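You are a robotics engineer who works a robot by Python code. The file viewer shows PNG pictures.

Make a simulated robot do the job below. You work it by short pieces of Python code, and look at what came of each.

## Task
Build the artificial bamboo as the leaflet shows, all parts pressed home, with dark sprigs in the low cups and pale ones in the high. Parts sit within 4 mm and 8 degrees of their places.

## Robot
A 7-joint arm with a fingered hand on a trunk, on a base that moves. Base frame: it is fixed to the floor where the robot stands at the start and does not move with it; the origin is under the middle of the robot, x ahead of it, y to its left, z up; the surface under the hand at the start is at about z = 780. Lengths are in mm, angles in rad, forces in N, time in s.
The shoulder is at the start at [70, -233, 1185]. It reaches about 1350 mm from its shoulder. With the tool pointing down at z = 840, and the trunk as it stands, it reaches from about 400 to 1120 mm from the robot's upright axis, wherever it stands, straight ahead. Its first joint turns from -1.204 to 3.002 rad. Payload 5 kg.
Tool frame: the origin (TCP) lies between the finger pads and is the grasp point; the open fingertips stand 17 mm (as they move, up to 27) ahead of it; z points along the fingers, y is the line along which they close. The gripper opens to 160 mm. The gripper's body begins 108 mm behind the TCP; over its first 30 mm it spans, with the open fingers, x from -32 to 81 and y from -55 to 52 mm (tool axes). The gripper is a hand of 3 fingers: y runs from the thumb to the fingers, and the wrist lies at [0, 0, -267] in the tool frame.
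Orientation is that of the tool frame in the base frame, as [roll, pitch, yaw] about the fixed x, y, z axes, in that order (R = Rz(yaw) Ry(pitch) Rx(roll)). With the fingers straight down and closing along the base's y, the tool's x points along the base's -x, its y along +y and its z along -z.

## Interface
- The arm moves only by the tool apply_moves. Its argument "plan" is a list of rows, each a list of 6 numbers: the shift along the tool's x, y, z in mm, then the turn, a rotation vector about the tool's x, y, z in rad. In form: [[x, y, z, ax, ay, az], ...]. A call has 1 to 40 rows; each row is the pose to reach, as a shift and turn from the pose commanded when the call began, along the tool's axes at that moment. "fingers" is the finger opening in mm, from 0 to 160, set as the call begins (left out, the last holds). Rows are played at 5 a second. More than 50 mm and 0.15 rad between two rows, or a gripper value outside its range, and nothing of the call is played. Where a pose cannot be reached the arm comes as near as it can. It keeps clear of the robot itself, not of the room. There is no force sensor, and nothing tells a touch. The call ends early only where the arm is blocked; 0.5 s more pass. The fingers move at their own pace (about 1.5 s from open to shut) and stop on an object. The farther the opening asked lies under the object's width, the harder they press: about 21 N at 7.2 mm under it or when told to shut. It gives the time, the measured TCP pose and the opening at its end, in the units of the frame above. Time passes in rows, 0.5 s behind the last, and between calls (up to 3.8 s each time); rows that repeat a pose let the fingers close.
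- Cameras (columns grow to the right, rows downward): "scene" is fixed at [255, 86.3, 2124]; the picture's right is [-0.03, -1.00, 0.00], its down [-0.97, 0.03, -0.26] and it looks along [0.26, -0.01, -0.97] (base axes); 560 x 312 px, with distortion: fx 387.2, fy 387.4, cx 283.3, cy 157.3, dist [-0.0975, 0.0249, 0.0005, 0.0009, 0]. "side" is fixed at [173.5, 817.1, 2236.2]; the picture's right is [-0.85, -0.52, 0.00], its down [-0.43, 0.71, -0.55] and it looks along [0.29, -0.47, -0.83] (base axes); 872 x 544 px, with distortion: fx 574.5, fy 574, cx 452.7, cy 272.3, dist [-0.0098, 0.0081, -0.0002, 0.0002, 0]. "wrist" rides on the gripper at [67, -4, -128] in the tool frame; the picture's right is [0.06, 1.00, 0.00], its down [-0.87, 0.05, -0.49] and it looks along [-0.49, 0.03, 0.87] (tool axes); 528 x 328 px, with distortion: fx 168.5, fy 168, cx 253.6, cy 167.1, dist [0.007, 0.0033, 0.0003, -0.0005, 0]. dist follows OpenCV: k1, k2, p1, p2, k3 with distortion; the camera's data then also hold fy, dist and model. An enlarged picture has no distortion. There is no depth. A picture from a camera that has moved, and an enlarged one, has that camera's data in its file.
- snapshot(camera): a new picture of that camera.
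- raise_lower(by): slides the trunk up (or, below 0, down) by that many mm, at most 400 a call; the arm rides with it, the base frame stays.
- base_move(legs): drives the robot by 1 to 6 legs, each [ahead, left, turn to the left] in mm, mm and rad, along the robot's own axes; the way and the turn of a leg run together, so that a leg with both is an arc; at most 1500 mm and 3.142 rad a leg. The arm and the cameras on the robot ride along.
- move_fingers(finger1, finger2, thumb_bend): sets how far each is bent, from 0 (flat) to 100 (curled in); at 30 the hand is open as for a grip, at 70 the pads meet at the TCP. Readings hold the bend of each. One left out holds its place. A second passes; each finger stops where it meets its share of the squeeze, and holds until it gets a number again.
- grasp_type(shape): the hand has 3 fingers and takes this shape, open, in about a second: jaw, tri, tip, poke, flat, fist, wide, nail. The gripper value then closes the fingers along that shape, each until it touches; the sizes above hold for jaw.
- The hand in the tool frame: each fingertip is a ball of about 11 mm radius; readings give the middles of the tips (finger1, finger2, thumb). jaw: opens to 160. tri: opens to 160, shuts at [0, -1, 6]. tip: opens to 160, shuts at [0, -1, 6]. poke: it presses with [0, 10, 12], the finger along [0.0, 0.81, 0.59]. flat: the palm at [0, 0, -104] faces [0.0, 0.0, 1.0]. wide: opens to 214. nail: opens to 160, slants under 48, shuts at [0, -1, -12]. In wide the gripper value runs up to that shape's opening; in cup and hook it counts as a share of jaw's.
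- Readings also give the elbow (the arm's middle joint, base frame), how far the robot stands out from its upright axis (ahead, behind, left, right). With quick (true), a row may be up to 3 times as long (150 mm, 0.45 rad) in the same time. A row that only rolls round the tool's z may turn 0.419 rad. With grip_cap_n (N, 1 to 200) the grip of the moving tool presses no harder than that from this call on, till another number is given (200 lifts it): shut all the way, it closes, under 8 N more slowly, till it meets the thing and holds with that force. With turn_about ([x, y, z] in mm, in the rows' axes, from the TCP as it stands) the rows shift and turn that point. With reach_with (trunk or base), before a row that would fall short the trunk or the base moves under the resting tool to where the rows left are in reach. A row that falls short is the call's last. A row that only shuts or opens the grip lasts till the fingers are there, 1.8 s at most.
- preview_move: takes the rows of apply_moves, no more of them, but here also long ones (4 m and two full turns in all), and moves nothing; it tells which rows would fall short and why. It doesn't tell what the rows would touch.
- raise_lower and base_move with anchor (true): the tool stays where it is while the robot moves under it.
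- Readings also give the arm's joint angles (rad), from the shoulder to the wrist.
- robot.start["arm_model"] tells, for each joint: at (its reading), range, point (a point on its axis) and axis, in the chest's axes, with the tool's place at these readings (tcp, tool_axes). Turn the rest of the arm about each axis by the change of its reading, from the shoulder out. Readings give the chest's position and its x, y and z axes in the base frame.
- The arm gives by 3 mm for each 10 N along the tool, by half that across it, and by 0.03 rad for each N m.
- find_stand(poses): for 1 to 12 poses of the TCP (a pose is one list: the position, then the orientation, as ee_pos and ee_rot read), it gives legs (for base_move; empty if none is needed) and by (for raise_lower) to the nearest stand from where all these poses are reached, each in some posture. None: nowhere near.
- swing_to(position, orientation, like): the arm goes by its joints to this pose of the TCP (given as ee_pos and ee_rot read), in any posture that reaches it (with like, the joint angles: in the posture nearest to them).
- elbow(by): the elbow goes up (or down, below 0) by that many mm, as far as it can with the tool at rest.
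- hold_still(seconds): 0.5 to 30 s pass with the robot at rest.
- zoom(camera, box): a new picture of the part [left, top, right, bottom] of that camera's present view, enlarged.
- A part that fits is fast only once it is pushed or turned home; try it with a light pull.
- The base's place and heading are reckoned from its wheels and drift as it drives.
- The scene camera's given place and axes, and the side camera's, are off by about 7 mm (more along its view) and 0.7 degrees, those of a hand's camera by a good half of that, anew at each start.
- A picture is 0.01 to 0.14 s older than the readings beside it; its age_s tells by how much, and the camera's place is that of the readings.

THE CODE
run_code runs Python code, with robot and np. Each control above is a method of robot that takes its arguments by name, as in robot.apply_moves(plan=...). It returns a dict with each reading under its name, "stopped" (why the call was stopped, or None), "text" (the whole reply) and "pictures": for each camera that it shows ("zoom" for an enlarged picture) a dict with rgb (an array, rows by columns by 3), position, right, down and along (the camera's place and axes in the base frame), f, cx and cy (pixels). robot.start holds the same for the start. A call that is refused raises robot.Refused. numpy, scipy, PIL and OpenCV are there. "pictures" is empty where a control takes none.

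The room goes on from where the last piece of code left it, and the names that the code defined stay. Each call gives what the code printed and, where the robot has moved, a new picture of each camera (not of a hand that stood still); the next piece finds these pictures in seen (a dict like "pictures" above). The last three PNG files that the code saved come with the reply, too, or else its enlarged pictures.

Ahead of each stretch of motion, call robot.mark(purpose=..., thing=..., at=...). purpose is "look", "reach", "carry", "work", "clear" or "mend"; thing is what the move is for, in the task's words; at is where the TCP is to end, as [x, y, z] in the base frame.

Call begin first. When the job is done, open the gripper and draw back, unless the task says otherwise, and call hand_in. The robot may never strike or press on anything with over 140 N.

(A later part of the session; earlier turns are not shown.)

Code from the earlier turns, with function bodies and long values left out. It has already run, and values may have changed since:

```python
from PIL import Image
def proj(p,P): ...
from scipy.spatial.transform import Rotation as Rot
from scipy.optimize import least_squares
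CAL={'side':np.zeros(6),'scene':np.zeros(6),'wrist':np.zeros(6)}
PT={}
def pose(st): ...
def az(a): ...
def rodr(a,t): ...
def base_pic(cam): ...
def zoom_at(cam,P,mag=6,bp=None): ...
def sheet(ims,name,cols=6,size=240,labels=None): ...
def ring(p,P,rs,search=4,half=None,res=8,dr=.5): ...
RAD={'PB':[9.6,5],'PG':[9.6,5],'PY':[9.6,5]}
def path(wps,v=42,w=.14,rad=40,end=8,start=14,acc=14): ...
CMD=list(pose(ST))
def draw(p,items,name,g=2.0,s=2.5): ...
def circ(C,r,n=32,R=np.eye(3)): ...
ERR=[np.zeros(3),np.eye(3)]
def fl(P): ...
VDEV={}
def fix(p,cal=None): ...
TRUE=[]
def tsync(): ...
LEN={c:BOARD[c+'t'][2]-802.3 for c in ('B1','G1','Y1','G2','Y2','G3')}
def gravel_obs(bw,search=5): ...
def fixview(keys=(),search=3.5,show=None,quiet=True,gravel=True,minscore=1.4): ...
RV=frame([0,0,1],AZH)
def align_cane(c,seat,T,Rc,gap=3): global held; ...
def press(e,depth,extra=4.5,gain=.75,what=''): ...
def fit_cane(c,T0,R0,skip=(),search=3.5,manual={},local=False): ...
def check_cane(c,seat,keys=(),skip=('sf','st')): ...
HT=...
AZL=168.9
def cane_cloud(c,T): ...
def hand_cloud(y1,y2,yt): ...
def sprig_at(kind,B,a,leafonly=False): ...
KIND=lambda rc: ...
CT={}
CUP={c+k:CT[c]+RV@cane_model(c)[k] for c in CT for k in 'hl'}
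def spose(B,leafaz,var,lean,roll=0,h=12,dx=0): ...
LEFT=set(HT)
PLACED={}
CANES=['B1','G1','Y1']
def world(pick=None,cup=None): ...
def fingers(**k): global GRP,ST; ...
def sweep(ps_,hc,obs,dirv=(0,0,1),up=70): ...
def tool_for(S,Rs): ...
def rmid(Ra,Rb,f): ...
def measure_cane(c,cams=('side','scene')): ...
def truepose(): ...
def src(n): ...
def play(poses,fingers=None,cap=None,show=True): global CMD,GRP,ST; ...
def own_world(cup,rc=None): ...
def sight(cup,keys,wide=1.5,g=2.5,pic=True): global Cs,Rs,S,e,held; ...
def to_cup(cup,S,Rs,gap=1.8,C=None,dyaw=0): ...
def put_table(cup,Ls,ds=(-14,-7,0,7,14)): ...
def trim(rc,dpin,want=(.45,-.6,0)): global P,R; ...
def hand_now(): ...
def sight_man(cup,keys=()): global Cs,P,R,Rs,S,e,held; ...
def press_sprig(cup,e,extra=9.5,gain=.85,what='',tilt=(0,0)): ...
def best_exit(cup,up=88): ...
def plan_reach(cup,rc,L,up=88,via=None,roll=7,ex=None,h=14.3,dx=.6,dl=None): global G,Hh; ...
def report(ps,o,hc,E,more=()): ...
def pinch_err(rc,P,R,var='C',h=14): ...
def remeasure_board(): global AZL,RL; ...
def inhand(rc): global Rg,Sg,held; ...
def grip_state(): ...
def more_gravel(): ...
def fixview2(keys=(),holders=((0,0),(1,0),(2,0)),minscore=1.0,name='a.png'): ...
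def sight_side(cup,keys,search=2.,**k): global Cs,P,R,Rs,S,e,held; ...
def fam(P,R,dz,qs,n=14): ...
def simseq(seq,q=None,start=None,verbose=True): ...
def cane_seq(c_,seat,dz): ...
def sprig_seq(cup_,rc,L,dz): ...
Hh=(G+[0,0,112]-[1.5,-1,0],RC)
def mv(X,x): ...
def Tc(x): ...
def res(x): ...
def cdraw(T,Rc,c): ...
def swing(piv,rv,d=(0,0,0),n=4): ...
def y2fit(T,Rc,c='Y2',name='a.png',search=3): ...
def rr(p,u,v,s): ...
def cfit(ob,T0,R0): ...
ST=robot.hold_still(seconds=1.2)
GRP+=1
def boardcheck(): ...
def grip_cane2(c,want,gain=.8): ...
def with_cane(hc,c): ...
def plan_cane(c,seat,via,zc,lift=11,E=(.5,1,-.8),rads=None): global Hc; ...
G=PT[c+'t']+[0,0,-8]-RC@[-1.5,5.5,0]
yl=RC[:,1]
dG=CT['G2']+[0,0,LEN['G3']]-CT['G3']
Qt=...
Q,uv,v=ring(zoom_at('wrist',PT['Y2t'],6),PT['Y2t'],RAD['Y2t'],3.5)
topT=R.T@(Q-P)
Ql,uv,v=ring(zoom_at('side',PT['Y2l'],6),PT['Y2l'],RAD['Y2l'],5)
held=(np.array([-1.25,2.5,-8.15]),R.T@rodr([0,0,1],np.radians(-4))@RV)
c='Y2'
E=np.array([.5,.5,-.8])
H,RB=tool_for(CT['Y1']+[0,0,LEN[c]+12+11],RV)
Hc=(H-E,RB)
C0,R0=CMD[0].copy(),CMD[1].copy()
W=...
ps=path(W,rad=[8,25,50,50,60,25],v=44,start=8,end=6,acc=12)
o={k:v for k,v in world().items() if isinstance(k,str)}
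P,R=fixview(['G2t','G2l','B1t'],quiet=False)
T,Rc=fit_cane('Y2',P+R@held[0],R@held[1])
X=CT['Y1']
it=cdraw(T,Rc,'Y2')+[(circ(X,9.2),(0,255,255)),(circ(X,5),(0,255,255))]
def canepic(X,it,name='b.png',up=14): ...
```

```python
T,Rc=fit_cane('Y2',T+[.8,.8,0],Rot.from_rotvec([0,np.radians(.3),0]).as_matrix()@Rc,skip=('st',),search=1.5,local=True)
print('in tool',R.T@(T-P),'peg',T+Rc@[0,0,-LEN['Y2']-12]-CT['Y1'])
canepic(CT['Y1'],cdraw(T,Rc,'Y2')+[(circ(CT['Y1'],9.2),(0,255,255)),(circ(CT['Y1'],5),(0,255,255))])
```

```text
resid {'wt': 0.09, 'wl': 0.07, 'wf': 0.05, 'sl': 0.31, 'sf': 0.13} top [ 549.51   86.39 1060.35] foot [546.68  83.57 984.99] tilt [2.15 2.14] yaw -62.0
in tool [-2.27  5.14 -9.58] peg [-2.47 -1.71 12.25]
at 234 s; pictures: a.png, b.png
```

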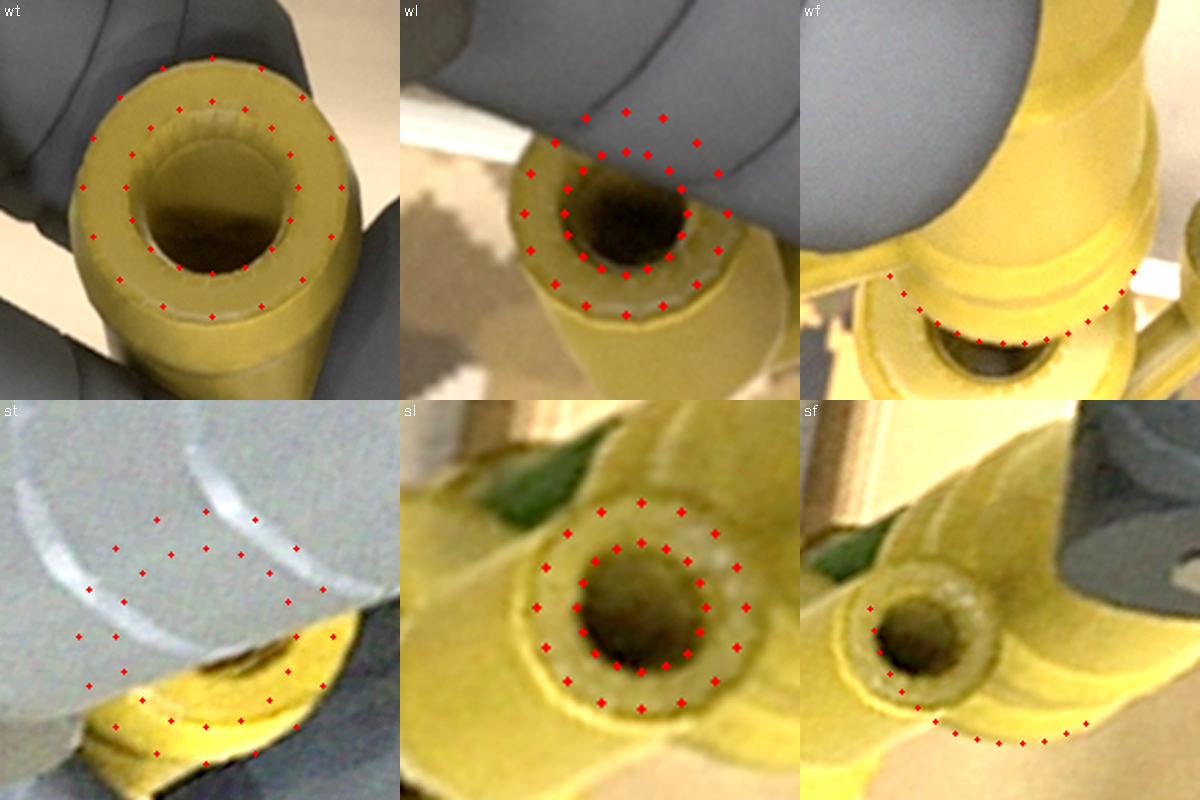

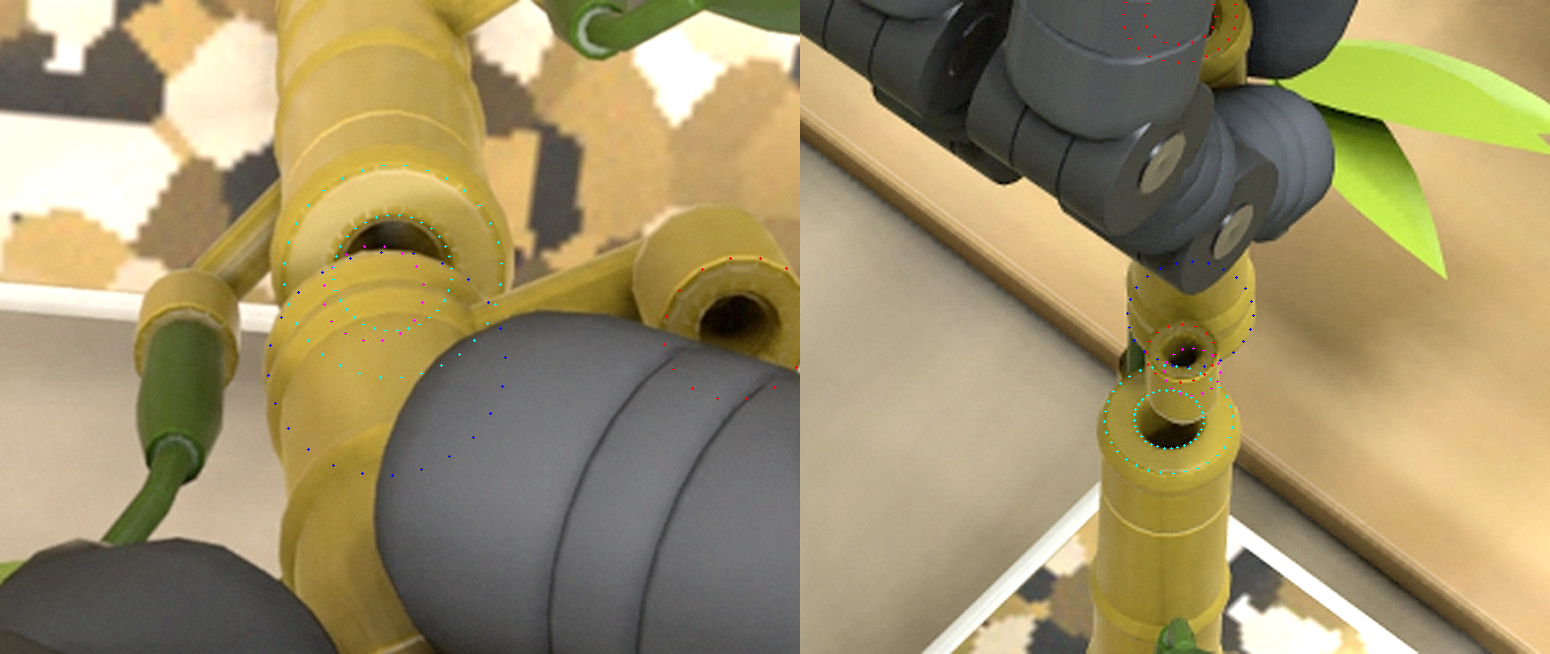

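```python
align_cane('Y2',CT['Y1'],T,Rc,gap=1.2); print(ST['fingertips'])
T,Rc,e=check_cane('Y2',CT['Y1'],['G2t','G2l','B1t'],skip=('st',))
canepic(CT['Y1'],cdraw(T,Rc,'Y2')+[(circ(CT['Y1'],9.2),(0,255,255)),(circ(CT['Y1'],5),(0,255,255))])
```

```text
t 235.5 rows 3 tcp [ 544.5   81.5 1042.7] err [-1.88  1.16  0.02] rot err(mrad) [-4.  2. -1.] gap 3.1 q [ 0.18  2.19 -1.1   2.   -0.53  0.27  0.57] elb [ 248.   96. 1742.]
[[14.8, 8.9, 5.9], [-14.7, 10.8, 5.7], [-0.1, -12.5, 3.9]]
view dev [-1.4   0.64  1.58] [-0.2 -0.4  0.8] cost 62.1 gravel 9 rings 3 true [ 546.45   80.47 1041.66] true-cmd [ 0.07  0.13 -1.02] [-5.  5.  0.]
resid {'wt': 0.1, 'wl': 0.11, 'wf': 0.19, 'sl': 0.43, 'sf': 0.16} top [ 548.5    85.33 1051.47] foot [548.54  84.69 976.01] tilt [-0.03  0.48] yaw -55.9
peg tip - seat [-0.03 -0.14  3.24]
at 235 s; pictures: scene, wrist, side, a.png, b.png
```

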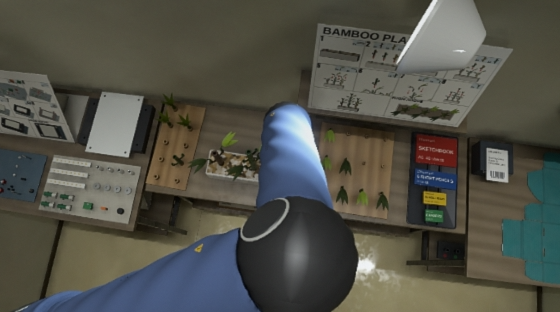

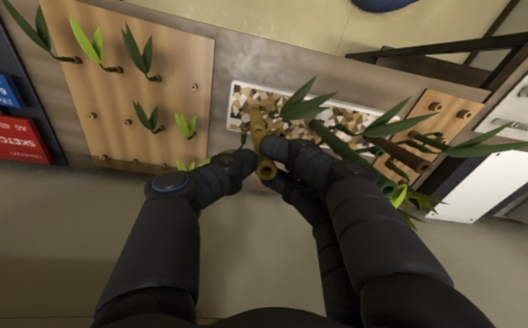

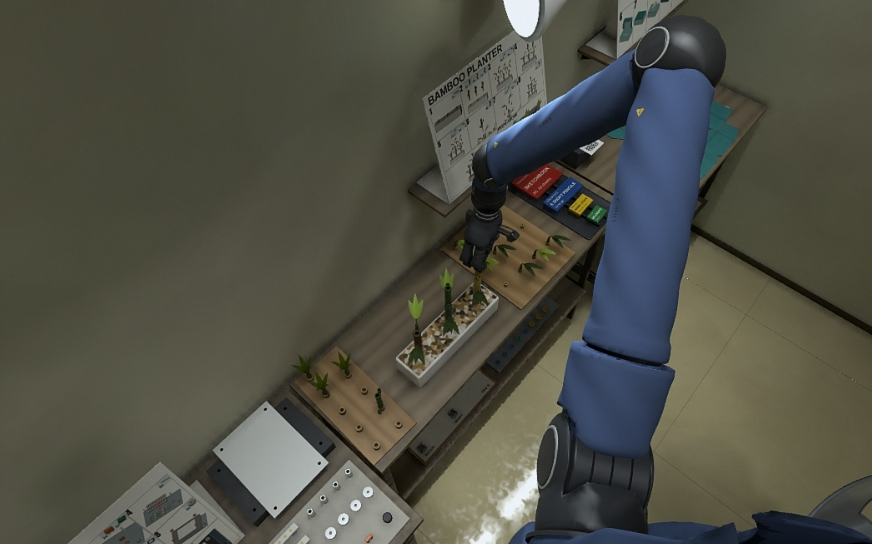

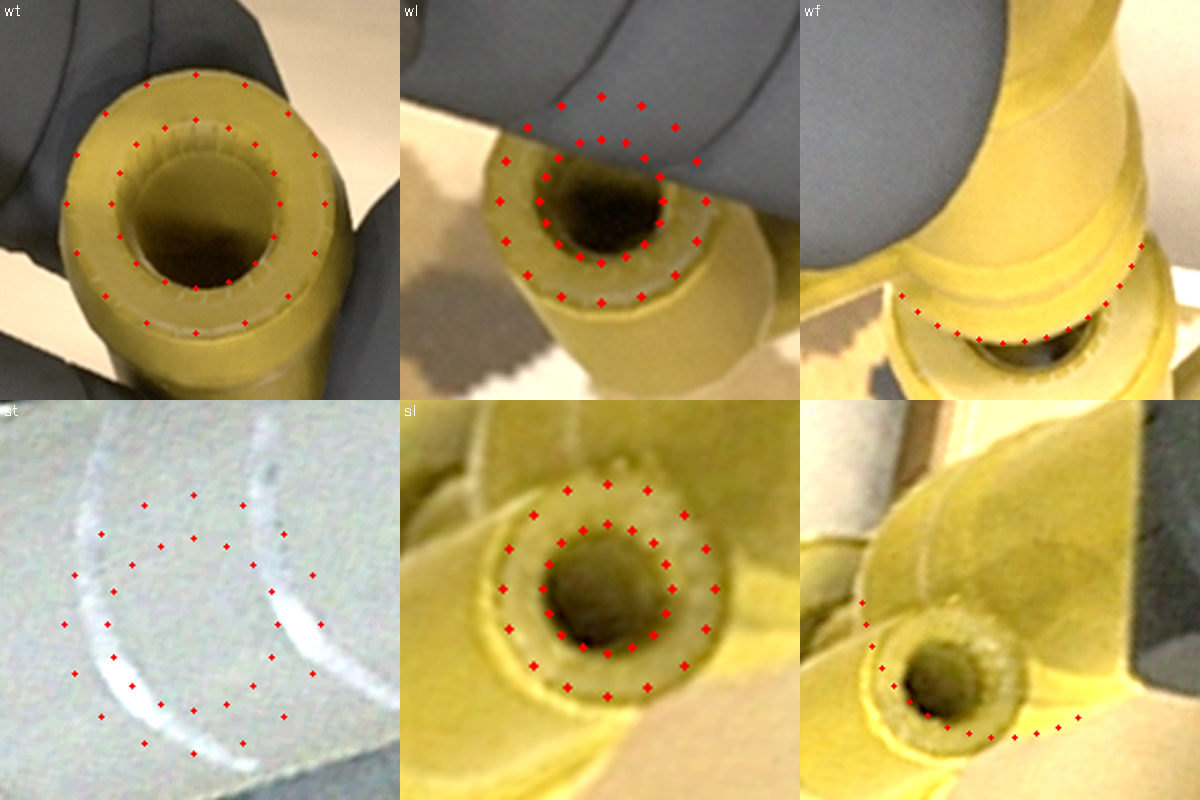

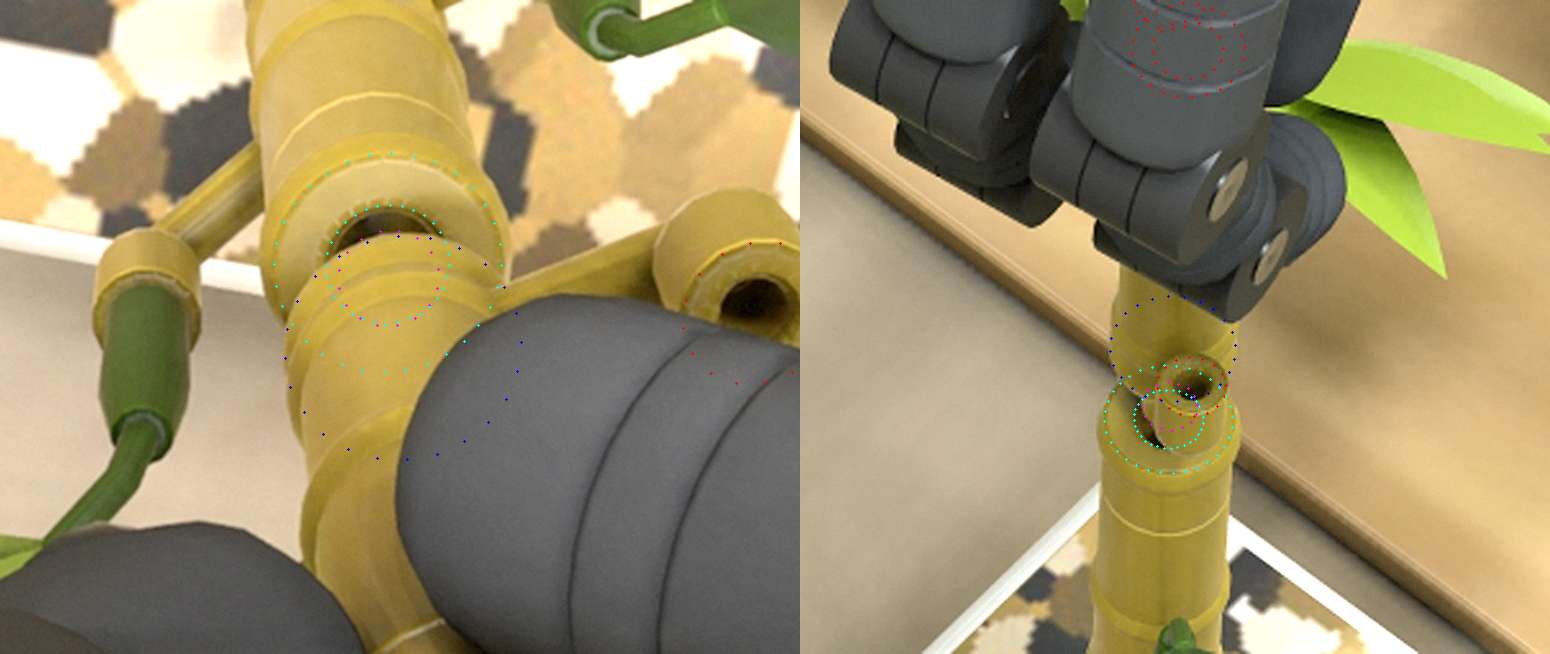

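```python
def fixview(keys=(),search=3.5,show=None,quiet=True,gravel=True,minscore=1.4):
    VDEV.pop(GRP,None); bw=base_pic('wrist'); ob=gravel_obs(bw) if gravel else []; ims=[];lb=[]
    def one(o_,d):
        k,p,uv,X,s=o_; q=fix(p,{'wrist':CAL['wrist']+d}); return (proj(q,X)[0]-uv)/p['f']*((X-q['position'])@q['along'])/s
    def solve():
        while True:
            s=least_squares(lambda d:np.concatenate([one(o_,d) for o_ in ob]+[d/[1.2,1.2,1.2,.003,.003,.003]]),np.zeros(6),loss='soft_l1',f_scale=2,x_scale=[1,1,1,.003,.003,.003]); VDEV[GRP]=s.x
            r=[np.linalg.norm(one(o_,s.x)) for o_ in ob]
            if len(ob)<5 or max(r)<4.5: return s
            print('dropped',ob[int(np.argmax(r))][0],end='; '); ob.pop(int(np.argmax(r)))
    if len(ob)>=4: solve(); search=min(search,2)
    ng=len(ob)
    for k in keys:
        if (PT[k]-fix(bw)['position'])@fix(bw)['along']<30: continue
        p=zoom_at('wrist',PT[k],6,bw)
        if p is None: continue
        Q,uv,v=ring(p,PT[k],RAD[k],search); ims.append(v); lb.append(k)
        if not quiet: print(k,Q-PT[k],ring.last)
        if ring.last[1]>minscore: ob.append((k,p,uv,PT[k],.2))
    if show and ims: sheet(ims,show,7,200,lb)
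    s=solve(); P,R=truepose(); TRUE.append((CMD[0].copy(),CMD[1].copy(),P,R,pose(ST)[0])); fixview.ob=ob
    print('view dev',s.x[:3],(1000*s.x[3:]).round(1),'cost',round(s.cost,1),'gravel',ng,'all',len(ob),'true',P,'true-cmd',P-CMD[0],(1000*Rot.from_matrix(R@CMD[1].T).as_rotvec()).round())
    return P,R
T,Rc,e=check_cane('Y2',CT['Y1'],['G2t','G2l','B1t'],skip=('st',))
assert np.hypot(*e[:2])<1.0
press(e,e[2]+12,extra=7.2,what='medium yellow cane'); print(ST['fingertips'])
P,R=fixview(['G2t','G2l','B1t']); print('top if not slipped',P+R@held[0]-CT['Y2'])
T,Rc=fit_cane('Y2',CT['Y2'],RV,skip=('st','sf'),search=2,local=True); print('top',T-CT['Y2'])
canepic(CT['Y1'],cdraw(T,Rc,'Y2')+[(circ(CT['Y1'],9.2),(0,255,255))])
```

```text
dropped g-57_22; view dev [-1.34  0.69  1.62] [ 0.1 -0.5  0.8] cost 13.7 gravel 8 all 11 true [ 546.47   80.52 1041.63] true-cmd [ 0.09  0.18 -1.05] [-5.  5.  0.]
resid {'wt': 0.11, 'wl': 0.08, 'wf': 0.2, 'sl': 0.45, 'sf': 0.17} top [ 548.51   85.36 1051.49] foot [548.54  84.74 976.03] tilt [-0.02  0.47] yaw -55.8
peg tip - seat [-0.03 -0.09  3.26]
t 237.3 rows 7 tcp [ 546.1   81.4 1024.7] err [-0.3   0.99  4.48] rot err(mrad) [-4.  0. -1.] gap 4.1 q [ 0.18  2.16 -1.11  1.98 -0.52  0.25  0.56] elb [ 259.   91. 1724.]
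[[15.0, 7.4, 5.3], [-14.7, 10.8, 5.7], [0.0, -11.6, 4.0]]
dropped B1t; view dev [-2.46  0.66  1.08] [ 0.6 -1.1  0.6] cost 4.5 gravel 6 all 8 true [ 547.36   79.88 1023.44] true-cmd [ 0.95 -0.53  3.22] [-5.  3.  0.]
top if not slipped [ 0.98 -0.15 -2.96]
resid {'wt': 0.08, 'wl': 0.15, 'wf': 0.13, 'sl': 0.18} top [ 549.07   84.84 1035.88] foot [548.59  84.94 960.42] tilt [ 0.36 -0.07] yaw -55.0
top [ 0.49  0.13 -0.35]
at 237 s; pictures: scene, wrist, side, a.png, b.png
```

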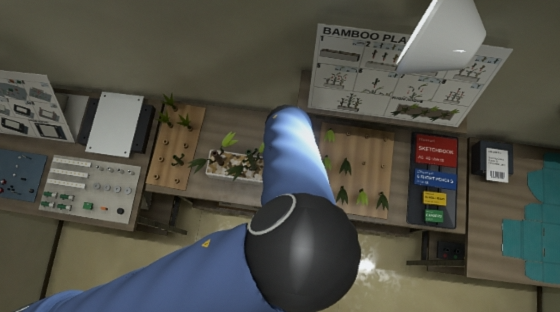

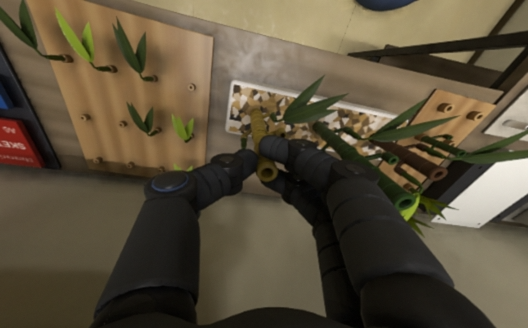

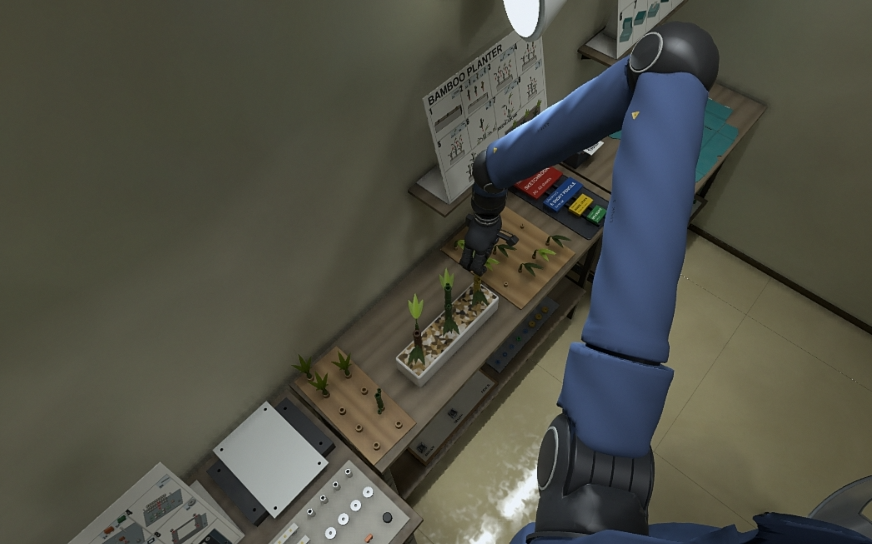

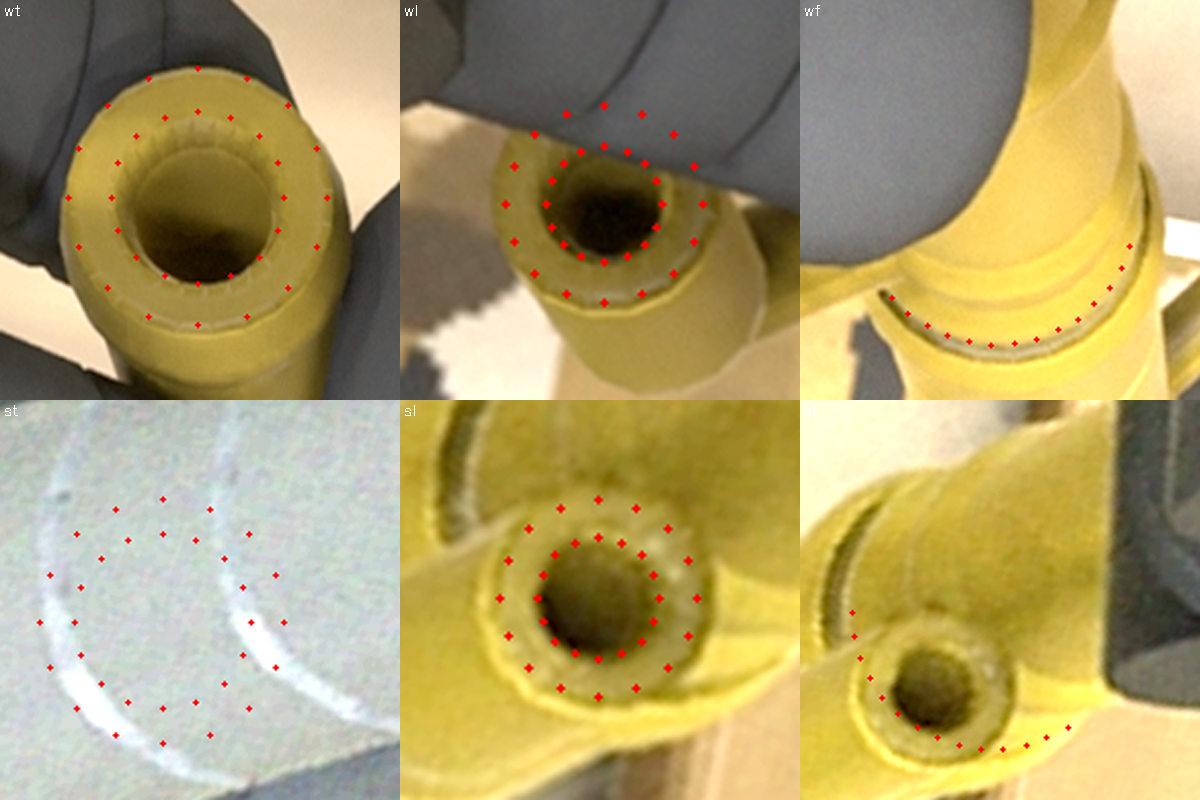

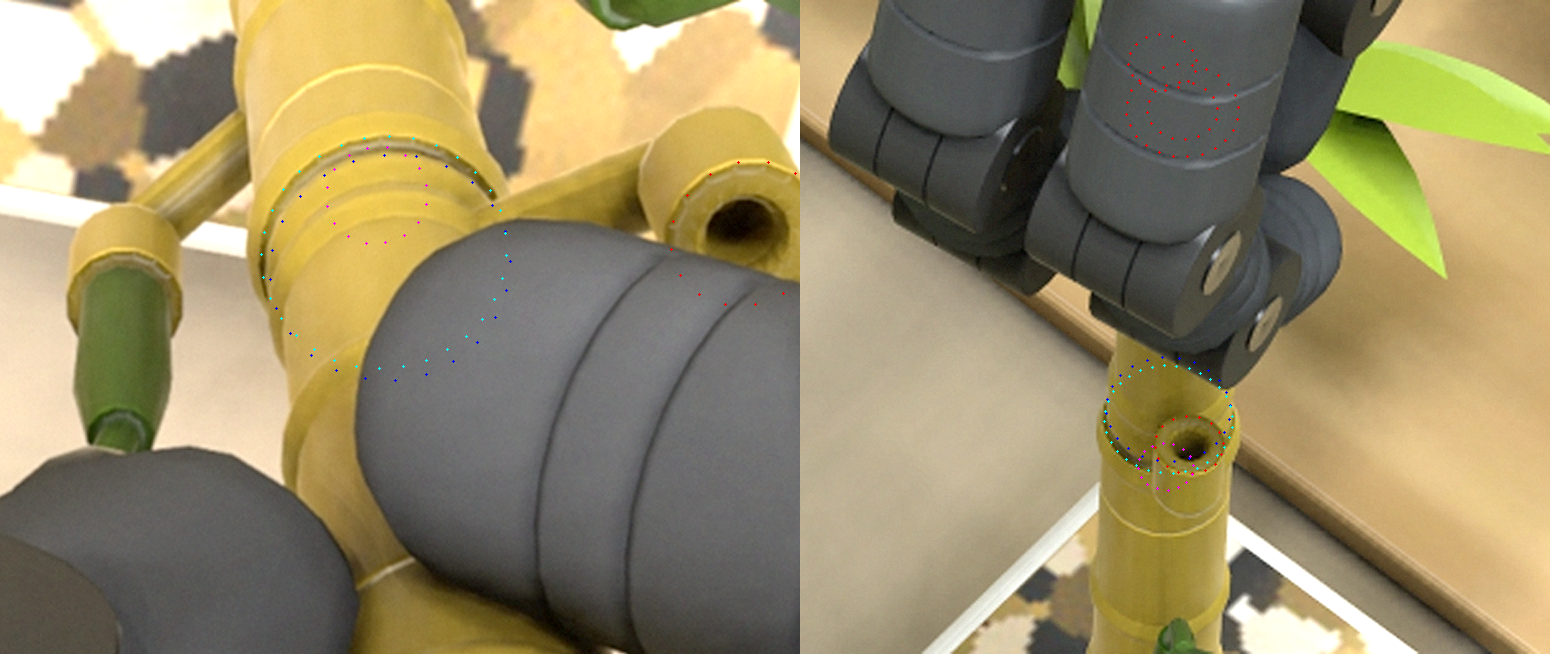

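```python
robot.mark(purpose='clear',thing='medium yellow cane',at=fl(CMD[0]))
fingers(finger1=63,finger2=48,thumb_bend=66.8); CANES.append('Y2'); print(ST['shape'])
def tab(cup,placed,Ls,ds=(0,7,14)):
    old=dict(PLACED); PLACED.update({k:1 for k in placed}); print('==',cup,'with',placed); put_table(cup,Ls,ds); PLACED.clear(); PLACED.update(old)
tab('G2h',[],[24,29]); tab('G2h',['Y2h','Y2l'],[29]); tab('Y2h',[],[7]); tab('Y2h',['G2h'],[7]); tab('Y2l',['Y2h'],[32]); tab('Y2l',['Y2h','G2h'],[32]); tab('G2l',['G2h','Y2l','Y2h'],[32])
```

```text
bend [64.0, 61.0, 65.0] tips [[15.2, 23.2, 6.3], [-15.1, 28.8, 7.3], [-0.2, -19.8, 4.3]] gap 31.2
fingers
== G2h with []
24 0 put [('G2', 5.8, 'tht'), ('shelf', 26.4, 'cam')] leave [('own', 7.5, 'tht'), ('G2', 10.1, 'f1t')]
24 7 put [('G2', 7.1, 'tht'), ('shelf', 35.5, 'cam')] leave [('own', 4.0, 'th'), ('G2', 7.8, 'f1t')]
24 14 put [('G2', 6.0, 'f1t'), ('G1h', 40.7, 'tht')] leave [('own', -0.3, 'th'), ('G2', 5.5, 'f1t')]
29 0 put [('G2', 5.9, 'tht'), ('shelf', 16.1, 'cam')] leave [('own', 7.6, 'th'), ('G2', 10.3, 'f1t')]
29 7 put [('G2', 7.1, 'tht'), ('shelf', 27.6, 'cam')] leave [('own', 3.5, 'th'), ('G2', 8.0, 'f1t')]
29 14 put [('G2', 6.0, 'f1t'), ('shelf', 34.4, 'palm')] leave [('own', -0.8, 'th'), ('G2', 5.7, 'f1t')]
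== G2h with ['Y2h', 'Y2l']
29 0 put [('G2', 5.9, 'tht'), ('shelf', 16.1, 'cam')] leave [('own', 7.6, 'th'), ('G2', 10.3, 'f1t')]
29 7 put [('G2', 7.1, 'tht'), ('shelf', 27.6, 'cam')] leave [('own', 3.5, 'th'), ('G2', 8.0, 'f1t')]
29 14 put [('G2', 6.0, 'f1t'), ('Y2l', 28.2, 'f1')] leave [('own', -0.8, 'th'), ('G2', 5.7, 'f1t')]
== Y2h with []
7 0 put [('Y2', 5.9, 'tht'), ('shelf', 22.7, 'palm')] leave [('own', 6.9, 'tht'), ('Y2', 9.6, 'f1t')]
7 7 put [('Y2', 7.2, 'tht'), ('shelf', 21.9, 'th')] leave [('own', 4.2, 'tht'), ('Y2', 7.2, 'f1t')]
7 14 put [('Y2', 5.4, 'f1t'), ('shelf', 21.6, 'th')] leave [('own', 1.5, 'tht'), ('Y2', 4.8, 'f1t')]
== Y2h with ['G2h']
7 0 put [('Y2', 5.9, 'tht'), ('shelf', 22.7, 'palm')] leave [('own', 6.9, 'tht'), ('Y2', 9.6, 'f1t')]
7 7 put [('Y2', 7.2, 'tht'), ('shelf', 21.9, 'th')] leave [('own', 4.2, 'tht'), ('Y2', 7.2, 'f1t')]
7 14 put [('Y2', 5.4, 'f1t'), ('shelf', 21.6, 'th')] leave [('own', 1.5, 'tht'), ('Y2', 4.8, 'f1t')]
== Y2l with ['Y2h']
32 0 put [('Y2', 6.0, 'tht'), ('Y2h', 14.8, 'f2t')] leave [('own', 7.2, 'th'), ('Y2', 10.3, 'f1t')]
32 7 put [('Y2', 7.3, 'tht'), ('Y2h', 9.1, 'f2t')] leave [('own', 3.1, 'th'), ('Y2', 8.1, 'f1t')]
32 14 put [('Y2h', 3.3, 'f2t'), ('Y2', 6.0, 'f1t')] leave [('own', -1.3, 'th'), ('Y2h', 3.3, 'f2t')]
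== Y2l with ['Y2h', 'G2h']
32 0 put [('Y2', 6.0, 'tht'), ('G2h', 11.4, 'f2')] leave [('own', 7.2, 'th'), ('G2h', 8.4, 'f1')]
32 7 put [('Y2', 7.3, 'tht'), ('Y2h', 9.1, 'f2t')] leave [('own', 3.1, 'th'), ('G2h', 5.8, 'f1')]
32 14 put [('Y2h', 3.3, 'f2t'), ('Y2', 6.0, 'f1t')] leave [('own', -1.3, 'th'), ('Y2h', 3.3, 'f2t')]
== G2l with ['G2h', 'Y2l', 'Y2h']
32 0 put [('G2', 6.0, 'tht'), ('G2h', 15.3, 'f2t')] leave [('own', 7.2, 'th'), ('G2', 10.6, 'f1t')]
32 7 put [('G2', 7.2, 'tht'), ('G2h', 9.6, 'f2t')] leave [('own', 3.1, 'th'), ('G2', 8.4, 'f1t')]
32 14 put [('G2h', 3.8, 'f2t'), ('G2', 6.2, 'f1t')] leave [('own', -1.3, 'th'), ('G2h', 3.8, 'f2t')]
at 238 s; pictures: scene, wrist, side
```

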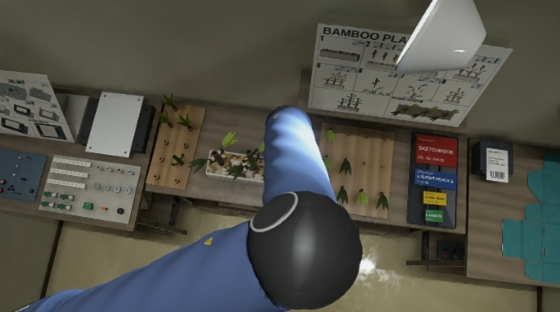

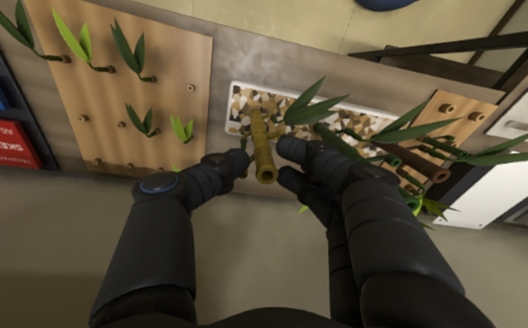

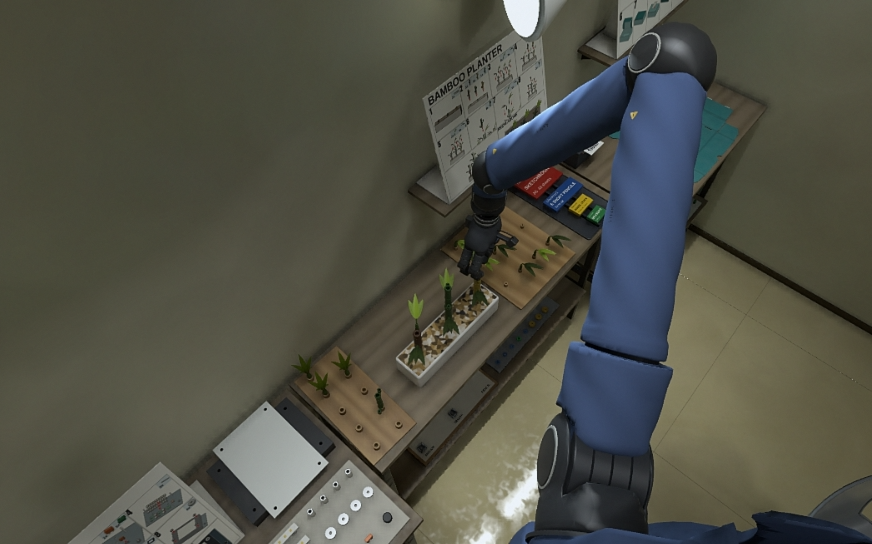

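```python
P,R=fixview(['G2t','G2l']); o={k:v for k,v in world().items() if isinstance(k,str)}; print(sweep((P,R),hand_cloud(24,30,-20),o,up=100))
robot.mark(purpose='reach',thing='pale sprig',at=fl(spose(HT[0,2],AZL,'C',7,7,14.3,.6)[0]))
z0=pose(ST)[0]; ST=robot.raise_lower(by=100); GRP+=1; print(pose(ST)[0]-z0,ST['bend'],ST['fingertips'],ST['trunk travel left (down, up)']); CMD[0]=CMD[0]+[0,0,100]
P,R=fixview(['G2t','G2l','B1t','Y2t','Y2l','Y2h'],quiet=False); tsync()
ims,lb=measure_cane('Y2',('side','scene','wrist')); sheet(ims,'a.png',9,150,lb)
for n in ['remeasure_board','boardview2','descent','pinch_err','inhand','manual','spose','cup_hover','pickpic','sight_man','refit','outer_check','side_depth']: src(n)
```

```text
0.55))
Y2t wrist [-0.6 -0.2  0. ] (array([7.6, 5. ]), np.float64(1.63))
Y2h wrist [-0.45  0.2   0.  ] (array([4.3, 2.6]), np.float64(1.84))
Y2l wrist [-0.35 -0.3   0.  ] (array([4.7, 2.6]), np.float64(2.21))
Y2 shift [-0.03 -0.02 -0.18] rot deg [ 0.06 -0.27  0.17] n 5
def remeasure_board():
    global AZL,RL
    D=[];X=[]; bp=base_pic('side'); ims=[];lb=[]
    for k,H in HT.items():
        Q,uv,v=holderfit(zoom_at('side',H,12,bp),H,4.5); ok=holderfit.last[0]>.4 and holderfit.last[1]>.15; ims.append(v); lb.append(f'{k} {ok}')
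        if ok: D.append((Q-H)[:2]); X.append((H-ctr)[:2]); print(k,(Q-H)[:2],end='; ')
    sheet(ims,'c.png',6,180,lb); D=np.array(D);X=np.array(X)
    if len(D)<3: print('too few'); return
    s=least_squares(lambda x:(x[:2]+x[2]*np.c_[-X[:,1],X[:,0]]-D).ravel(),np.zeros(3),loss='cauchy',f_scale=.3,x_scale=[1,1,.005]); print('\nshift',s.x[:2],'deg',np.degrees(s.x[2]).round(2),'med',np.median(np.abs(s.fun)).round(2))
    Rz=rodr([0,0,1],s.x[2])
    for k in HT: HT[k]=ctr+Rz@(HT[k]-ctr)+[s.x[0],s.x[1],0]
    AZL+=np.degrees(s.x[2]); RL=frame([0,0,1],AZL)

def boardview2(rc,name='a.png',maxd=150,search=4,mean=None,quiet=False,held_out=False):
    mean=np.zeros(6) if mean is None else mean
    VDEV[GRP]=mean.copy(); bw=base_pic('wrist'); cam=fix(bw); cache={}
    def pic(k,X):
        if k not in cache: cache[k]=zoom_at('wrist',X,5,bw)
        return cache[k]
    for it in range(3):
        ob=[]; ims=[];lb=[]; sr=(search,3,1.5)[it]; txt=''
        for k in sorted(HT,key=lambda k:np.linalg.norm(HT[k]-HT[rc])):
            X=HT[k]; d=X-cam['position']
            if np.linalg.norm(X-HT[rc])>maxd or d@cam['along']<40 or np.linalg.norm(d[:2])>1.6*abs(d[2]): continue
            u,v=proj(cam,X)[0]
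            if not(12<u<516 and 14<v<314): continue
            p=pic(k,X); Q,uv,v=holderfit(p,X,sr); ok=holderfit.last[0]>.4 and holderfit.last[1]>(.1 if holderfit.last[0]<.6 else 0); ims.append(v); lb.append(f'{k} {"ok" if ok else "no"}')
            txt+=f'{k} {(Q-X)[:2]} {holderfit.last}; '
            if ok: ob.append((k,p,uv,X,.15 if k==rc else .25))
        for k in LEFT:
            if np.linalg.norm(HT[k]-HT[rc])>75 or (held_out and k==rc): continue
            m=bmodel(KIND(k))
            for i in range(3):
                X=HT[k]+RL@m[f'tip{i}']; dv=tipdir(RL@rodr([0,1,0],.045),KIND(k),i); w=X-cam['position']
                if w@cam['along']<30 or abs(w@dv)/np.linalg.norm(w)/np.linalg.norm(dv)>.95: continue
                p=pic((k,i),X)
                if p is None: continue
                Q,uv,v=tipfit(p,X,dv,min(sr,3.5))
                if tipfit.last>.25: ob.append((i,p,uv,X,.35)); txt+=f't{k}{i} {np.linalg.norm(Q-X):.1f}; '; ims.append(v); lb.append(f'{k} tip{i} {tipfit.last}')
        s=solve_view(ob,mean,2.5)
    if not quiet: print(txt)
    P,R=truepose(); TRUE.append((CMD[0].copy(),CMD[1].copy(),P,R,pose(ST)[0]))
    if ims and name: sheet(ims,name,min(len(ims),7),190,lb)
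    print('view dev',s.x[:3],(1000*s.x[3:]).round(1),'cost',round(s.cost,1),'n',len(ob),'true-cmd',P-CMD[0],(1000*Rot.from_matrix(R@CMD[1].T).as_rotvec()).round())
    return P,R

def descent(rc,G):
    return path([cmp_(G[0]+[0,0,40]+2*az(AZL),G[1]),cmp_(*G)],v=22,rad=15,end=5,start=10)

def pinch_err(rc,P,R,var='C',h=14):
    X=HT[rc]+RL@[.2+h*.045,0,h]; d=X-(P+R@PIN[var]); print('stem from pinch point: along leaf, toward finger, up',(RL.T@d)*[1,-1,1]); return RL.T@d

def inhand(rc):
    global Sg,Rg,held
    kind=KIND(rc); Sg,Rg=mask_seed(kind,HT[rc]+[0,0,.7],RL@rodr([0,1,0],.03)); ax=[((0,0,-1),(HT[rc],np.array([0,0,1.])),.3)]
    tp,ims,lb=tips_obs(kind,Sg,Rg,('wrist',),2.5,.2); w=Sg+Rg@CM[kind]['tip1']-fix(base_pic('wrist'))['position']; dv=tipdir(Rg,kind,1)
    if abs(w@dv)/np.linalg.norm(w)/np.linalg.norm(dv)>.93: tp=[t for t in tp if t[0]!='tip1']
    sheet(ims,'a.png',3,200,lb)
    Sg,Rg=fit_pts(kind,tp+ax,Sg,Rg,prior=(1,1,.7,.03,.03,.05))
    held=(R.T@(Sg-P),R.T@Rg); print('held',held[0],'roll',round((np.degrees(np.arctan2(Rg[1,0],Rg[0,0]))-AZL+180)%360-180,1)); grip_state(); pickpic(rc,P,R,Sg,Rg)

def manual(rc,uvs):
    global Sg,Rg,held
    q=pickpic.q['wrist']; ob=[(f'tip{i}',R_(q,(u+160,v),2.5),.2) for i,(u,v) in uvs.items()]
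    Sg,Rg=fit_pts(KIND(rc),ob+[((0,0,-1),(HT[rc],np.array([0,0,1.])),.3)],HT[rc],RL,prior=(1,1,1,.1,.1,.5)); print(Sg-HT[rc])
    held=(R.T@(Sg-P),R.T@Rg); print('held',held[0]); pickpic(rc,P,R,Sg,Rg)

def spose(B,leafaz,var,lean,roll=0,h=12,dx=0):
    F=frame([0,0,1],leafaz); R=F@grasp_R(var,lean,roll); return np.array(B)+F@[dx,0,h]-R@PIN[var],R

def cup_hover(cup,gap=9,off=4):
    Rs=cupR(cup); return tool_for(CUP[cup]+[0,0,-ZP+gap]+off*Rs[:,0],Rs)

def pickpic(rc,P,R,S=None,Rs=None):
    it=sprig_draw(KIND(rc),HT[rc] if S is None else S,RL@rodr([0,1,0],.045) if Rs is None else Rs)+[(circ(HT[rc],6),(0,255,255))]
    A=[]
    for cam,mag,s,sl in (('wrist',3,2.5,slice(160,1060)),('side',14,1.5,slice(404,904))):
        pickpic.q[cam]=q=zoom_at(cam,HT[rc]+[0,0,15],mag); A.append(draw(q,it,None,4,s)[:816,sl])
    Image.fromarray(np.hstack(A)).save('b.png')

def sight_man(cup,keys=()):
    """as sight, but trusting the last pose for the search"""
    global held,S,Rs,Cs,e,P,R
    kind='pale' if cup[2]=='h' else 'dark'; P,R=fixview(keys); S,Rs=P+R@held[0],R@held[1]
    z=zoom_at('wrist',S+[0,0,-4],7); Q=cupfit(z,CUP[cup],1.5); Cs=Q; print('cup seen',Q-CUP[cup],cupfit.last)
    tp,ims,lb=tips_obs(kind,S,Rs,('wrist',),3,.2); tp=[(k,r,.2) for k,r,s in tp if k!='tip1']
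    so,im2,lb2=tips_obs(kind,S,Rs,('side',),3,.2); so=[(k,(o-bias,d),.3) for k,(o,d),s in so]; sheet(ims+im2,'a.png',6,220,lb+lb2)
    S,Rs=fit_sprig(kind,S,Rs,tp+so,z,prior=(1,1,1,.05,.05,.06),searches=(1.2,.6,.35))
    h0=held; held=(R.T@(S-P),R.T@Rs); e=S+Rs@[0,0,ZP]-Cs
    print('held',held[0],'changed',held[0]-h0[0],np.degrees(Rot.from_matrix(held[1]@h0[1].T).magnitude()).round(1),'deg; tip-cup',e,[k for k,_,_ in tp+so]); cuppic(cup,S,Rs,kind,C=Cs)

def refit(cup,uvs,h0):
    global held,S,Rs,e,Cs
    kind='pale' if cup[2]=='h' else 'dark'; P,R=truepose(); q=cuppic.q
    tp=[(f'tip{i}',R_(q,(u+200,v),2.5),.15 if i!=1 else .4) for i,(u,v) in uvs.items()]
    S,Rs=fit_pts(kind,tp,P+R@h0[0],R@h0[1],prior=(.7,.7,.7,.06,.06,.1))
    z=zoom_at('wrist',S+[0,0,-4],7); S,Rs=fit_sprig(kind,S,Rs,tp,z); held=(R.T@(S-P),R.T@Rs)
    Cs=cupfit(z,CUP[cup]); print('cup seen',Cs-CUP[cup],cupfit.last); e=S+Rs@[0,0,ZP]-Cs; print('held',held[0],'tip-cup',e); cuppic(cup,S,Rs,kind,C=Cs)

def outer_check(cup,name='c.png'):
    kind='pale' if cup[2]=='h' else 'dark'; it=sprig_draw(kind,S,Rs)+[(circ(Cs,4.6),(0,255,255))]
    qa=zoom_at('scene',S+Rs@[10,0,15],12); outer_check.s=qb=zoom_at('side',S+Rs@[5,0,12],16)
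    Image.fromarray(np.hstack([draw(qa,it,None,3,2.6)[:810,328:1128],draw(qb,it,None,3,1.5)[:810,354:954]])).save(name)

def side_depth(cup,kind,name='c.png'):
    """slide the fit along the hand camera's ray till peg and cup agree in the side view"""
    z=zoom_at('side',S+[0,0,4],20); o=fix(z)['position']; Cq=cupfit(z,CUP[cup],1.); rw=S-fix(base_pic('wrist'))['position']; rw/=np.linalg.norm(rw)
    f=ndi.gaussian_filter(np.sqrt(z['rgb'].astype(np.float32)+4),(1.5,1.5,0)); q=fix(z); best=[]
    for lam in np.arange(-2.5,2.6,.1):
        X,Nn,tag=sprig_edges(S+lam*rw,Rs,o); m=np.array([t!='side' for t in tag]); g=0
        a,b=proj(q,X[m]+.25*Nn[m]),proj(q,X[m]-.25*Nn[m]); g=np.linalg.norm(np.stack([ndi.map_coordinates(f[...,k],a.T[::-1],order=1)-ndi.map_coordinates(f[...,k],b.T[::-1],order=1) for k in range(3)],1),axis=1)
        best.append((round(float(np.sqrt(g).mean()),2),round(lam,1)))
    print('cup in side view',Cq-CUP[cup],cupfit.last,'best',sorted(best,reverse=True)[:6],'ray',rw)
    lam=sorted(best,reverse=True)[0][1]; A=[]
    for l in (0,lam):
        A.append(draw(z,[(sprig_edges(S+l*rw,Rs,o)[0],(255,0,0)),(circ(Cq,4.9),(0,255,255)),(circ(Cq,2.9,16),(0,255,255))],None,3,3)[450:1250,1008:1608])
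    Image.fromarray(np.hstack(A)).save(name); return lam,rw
at 240 s; pictures: scene, wrist, side, a.png
```

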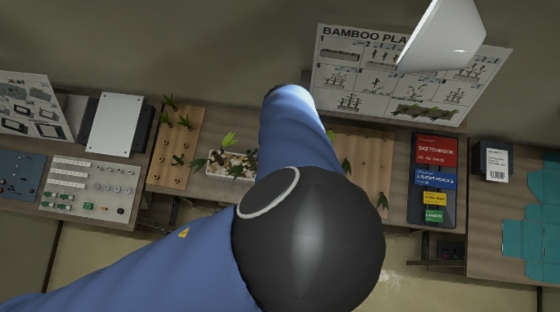

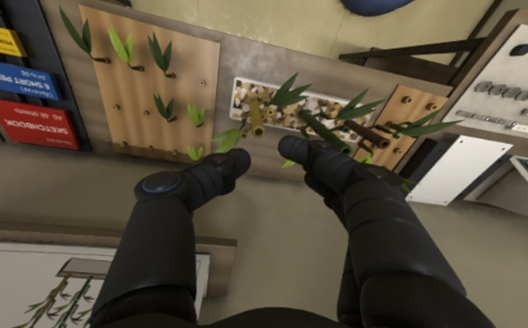

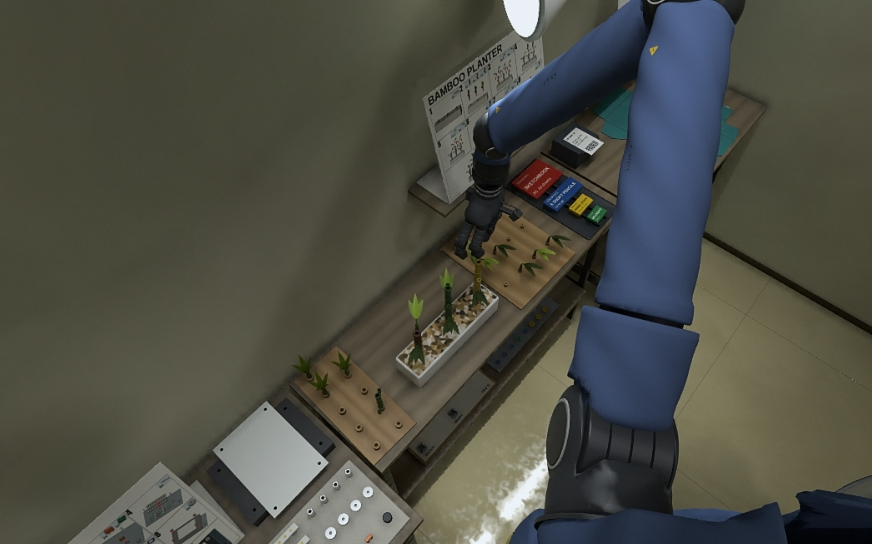

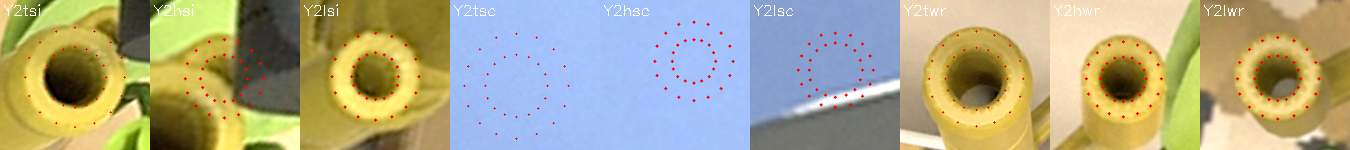

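```python
for k in 'hl': CUP['Y2'+k]=PT['Y2'+k].copy()
CT['Y2']=PT['Y2t'].copy(); print(CUP['Y2h'],CUP['Y2l'],ST['bend'],ST['fingertips'],ST['trunk travel left (down, up)'])
remeasure_board(); print({k:np.round(HT[k],1).tolist() for k in LEFT},AZL,[KIND(k) for k in LEFT])
def plan_reach2(rc,L,pre,roll=7,h=14.3,dx=.6,dl=None,rad=None,hc=None,cup=None):
    global G,Hh
    tsync(); C0,R0=CMD[0].copy(),CMD[1].copy(); G=spose(HT[rc],AZL,'C',L,roll,h,dx)
    X=spose(HT[rc],AZL,'C',L+({0:0,1:3,2:3}[rc[0]] if dl is None else dl),roll,h); Hh=(X[0]+[0,0,70]+{0:0,1:6,2:14}[rc[0]]*az(AZL)-[2,-2,0],X[1])
    wps=[(np.array(p,float),rmid(R0,Hh[1],f)) for p,f in pre]+[(Hh[0]+{0:20,1:40,2:70}[rc[0]]*az(AZL-30)+[0,0,35],Hh[1]),Hh]
    ps=path(wps,rad=rad or [60]*len(pre)+[35],v=46,start=12)
    report(ps,own_world(cup,rc) if cup else world(rc),hc or hand_cloud(25,54,-20),ERR[0],[G]); return ps
ps=plan_reach2((0,2),9,[((480,-40,1080),.45)]); print(G[0],Hh[0])
```

```text
[ 562.06   64.61 1012.85] [534.62 104.67 988.68] [63.0, 48.0, 66.0] [[14.9, 24.8, 6.4], [-14.8, 54.0, 6.7], [0.0, -19.1, 3.4]] [-934.0, 6.0]
(0, 0) [0.  0.1]; (0, 1) [-0.1  0.3]; (0, 2) [0.1 0.3]; (0, 3) [0.2 0.3]; (1, 1) [0.1 0.2]; (1, 2) [-0.1  0.3]; (1, 3) [-0.2  0.4]; (2, 1) [0.  0.6]; 
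shift [0.01 0.32] deg 0.04 med 0.08
{(0, 1): [501.5, -102.0, 797.3], (1, 1): [600.0, -121.2, 797.3], (0, 3): [475.4, -236.1, 797.3], (2, 0): [711.6, -73.4, 797.3], (0, 2): [488.4, -169.1, 797.3], (1, 0): [613.0, -54.2, 797.3]} 168.99552561100194 ['dark', 'dark', 'dark', 'pale', 'pale', 'pale']
12 rows [((0, 2), (27.7, 'tht', 11)), ((1, 1), (28.1, 'f2t', 11)), ((0, 3), (37.7, 'th', 11)), ('Y2', (51.3, 'f2t', 2)), ((0, 1), (56.4, 'f1t', 9)), ('Y1h', (76.4, 'f2', 6))]
('arm clearance', 71, 2, 'q end', array([ 0.44,  1.62, -1.91,  1.19,  0.08,  0.44,  1.07]), 'marg', 0.42)
every row is in reach
[ 490.18 -177.28  816.5 ] [ 488.77 -175.39  886.5 ]
at 240 s; pictures: scene, wrist, side, c.png
```

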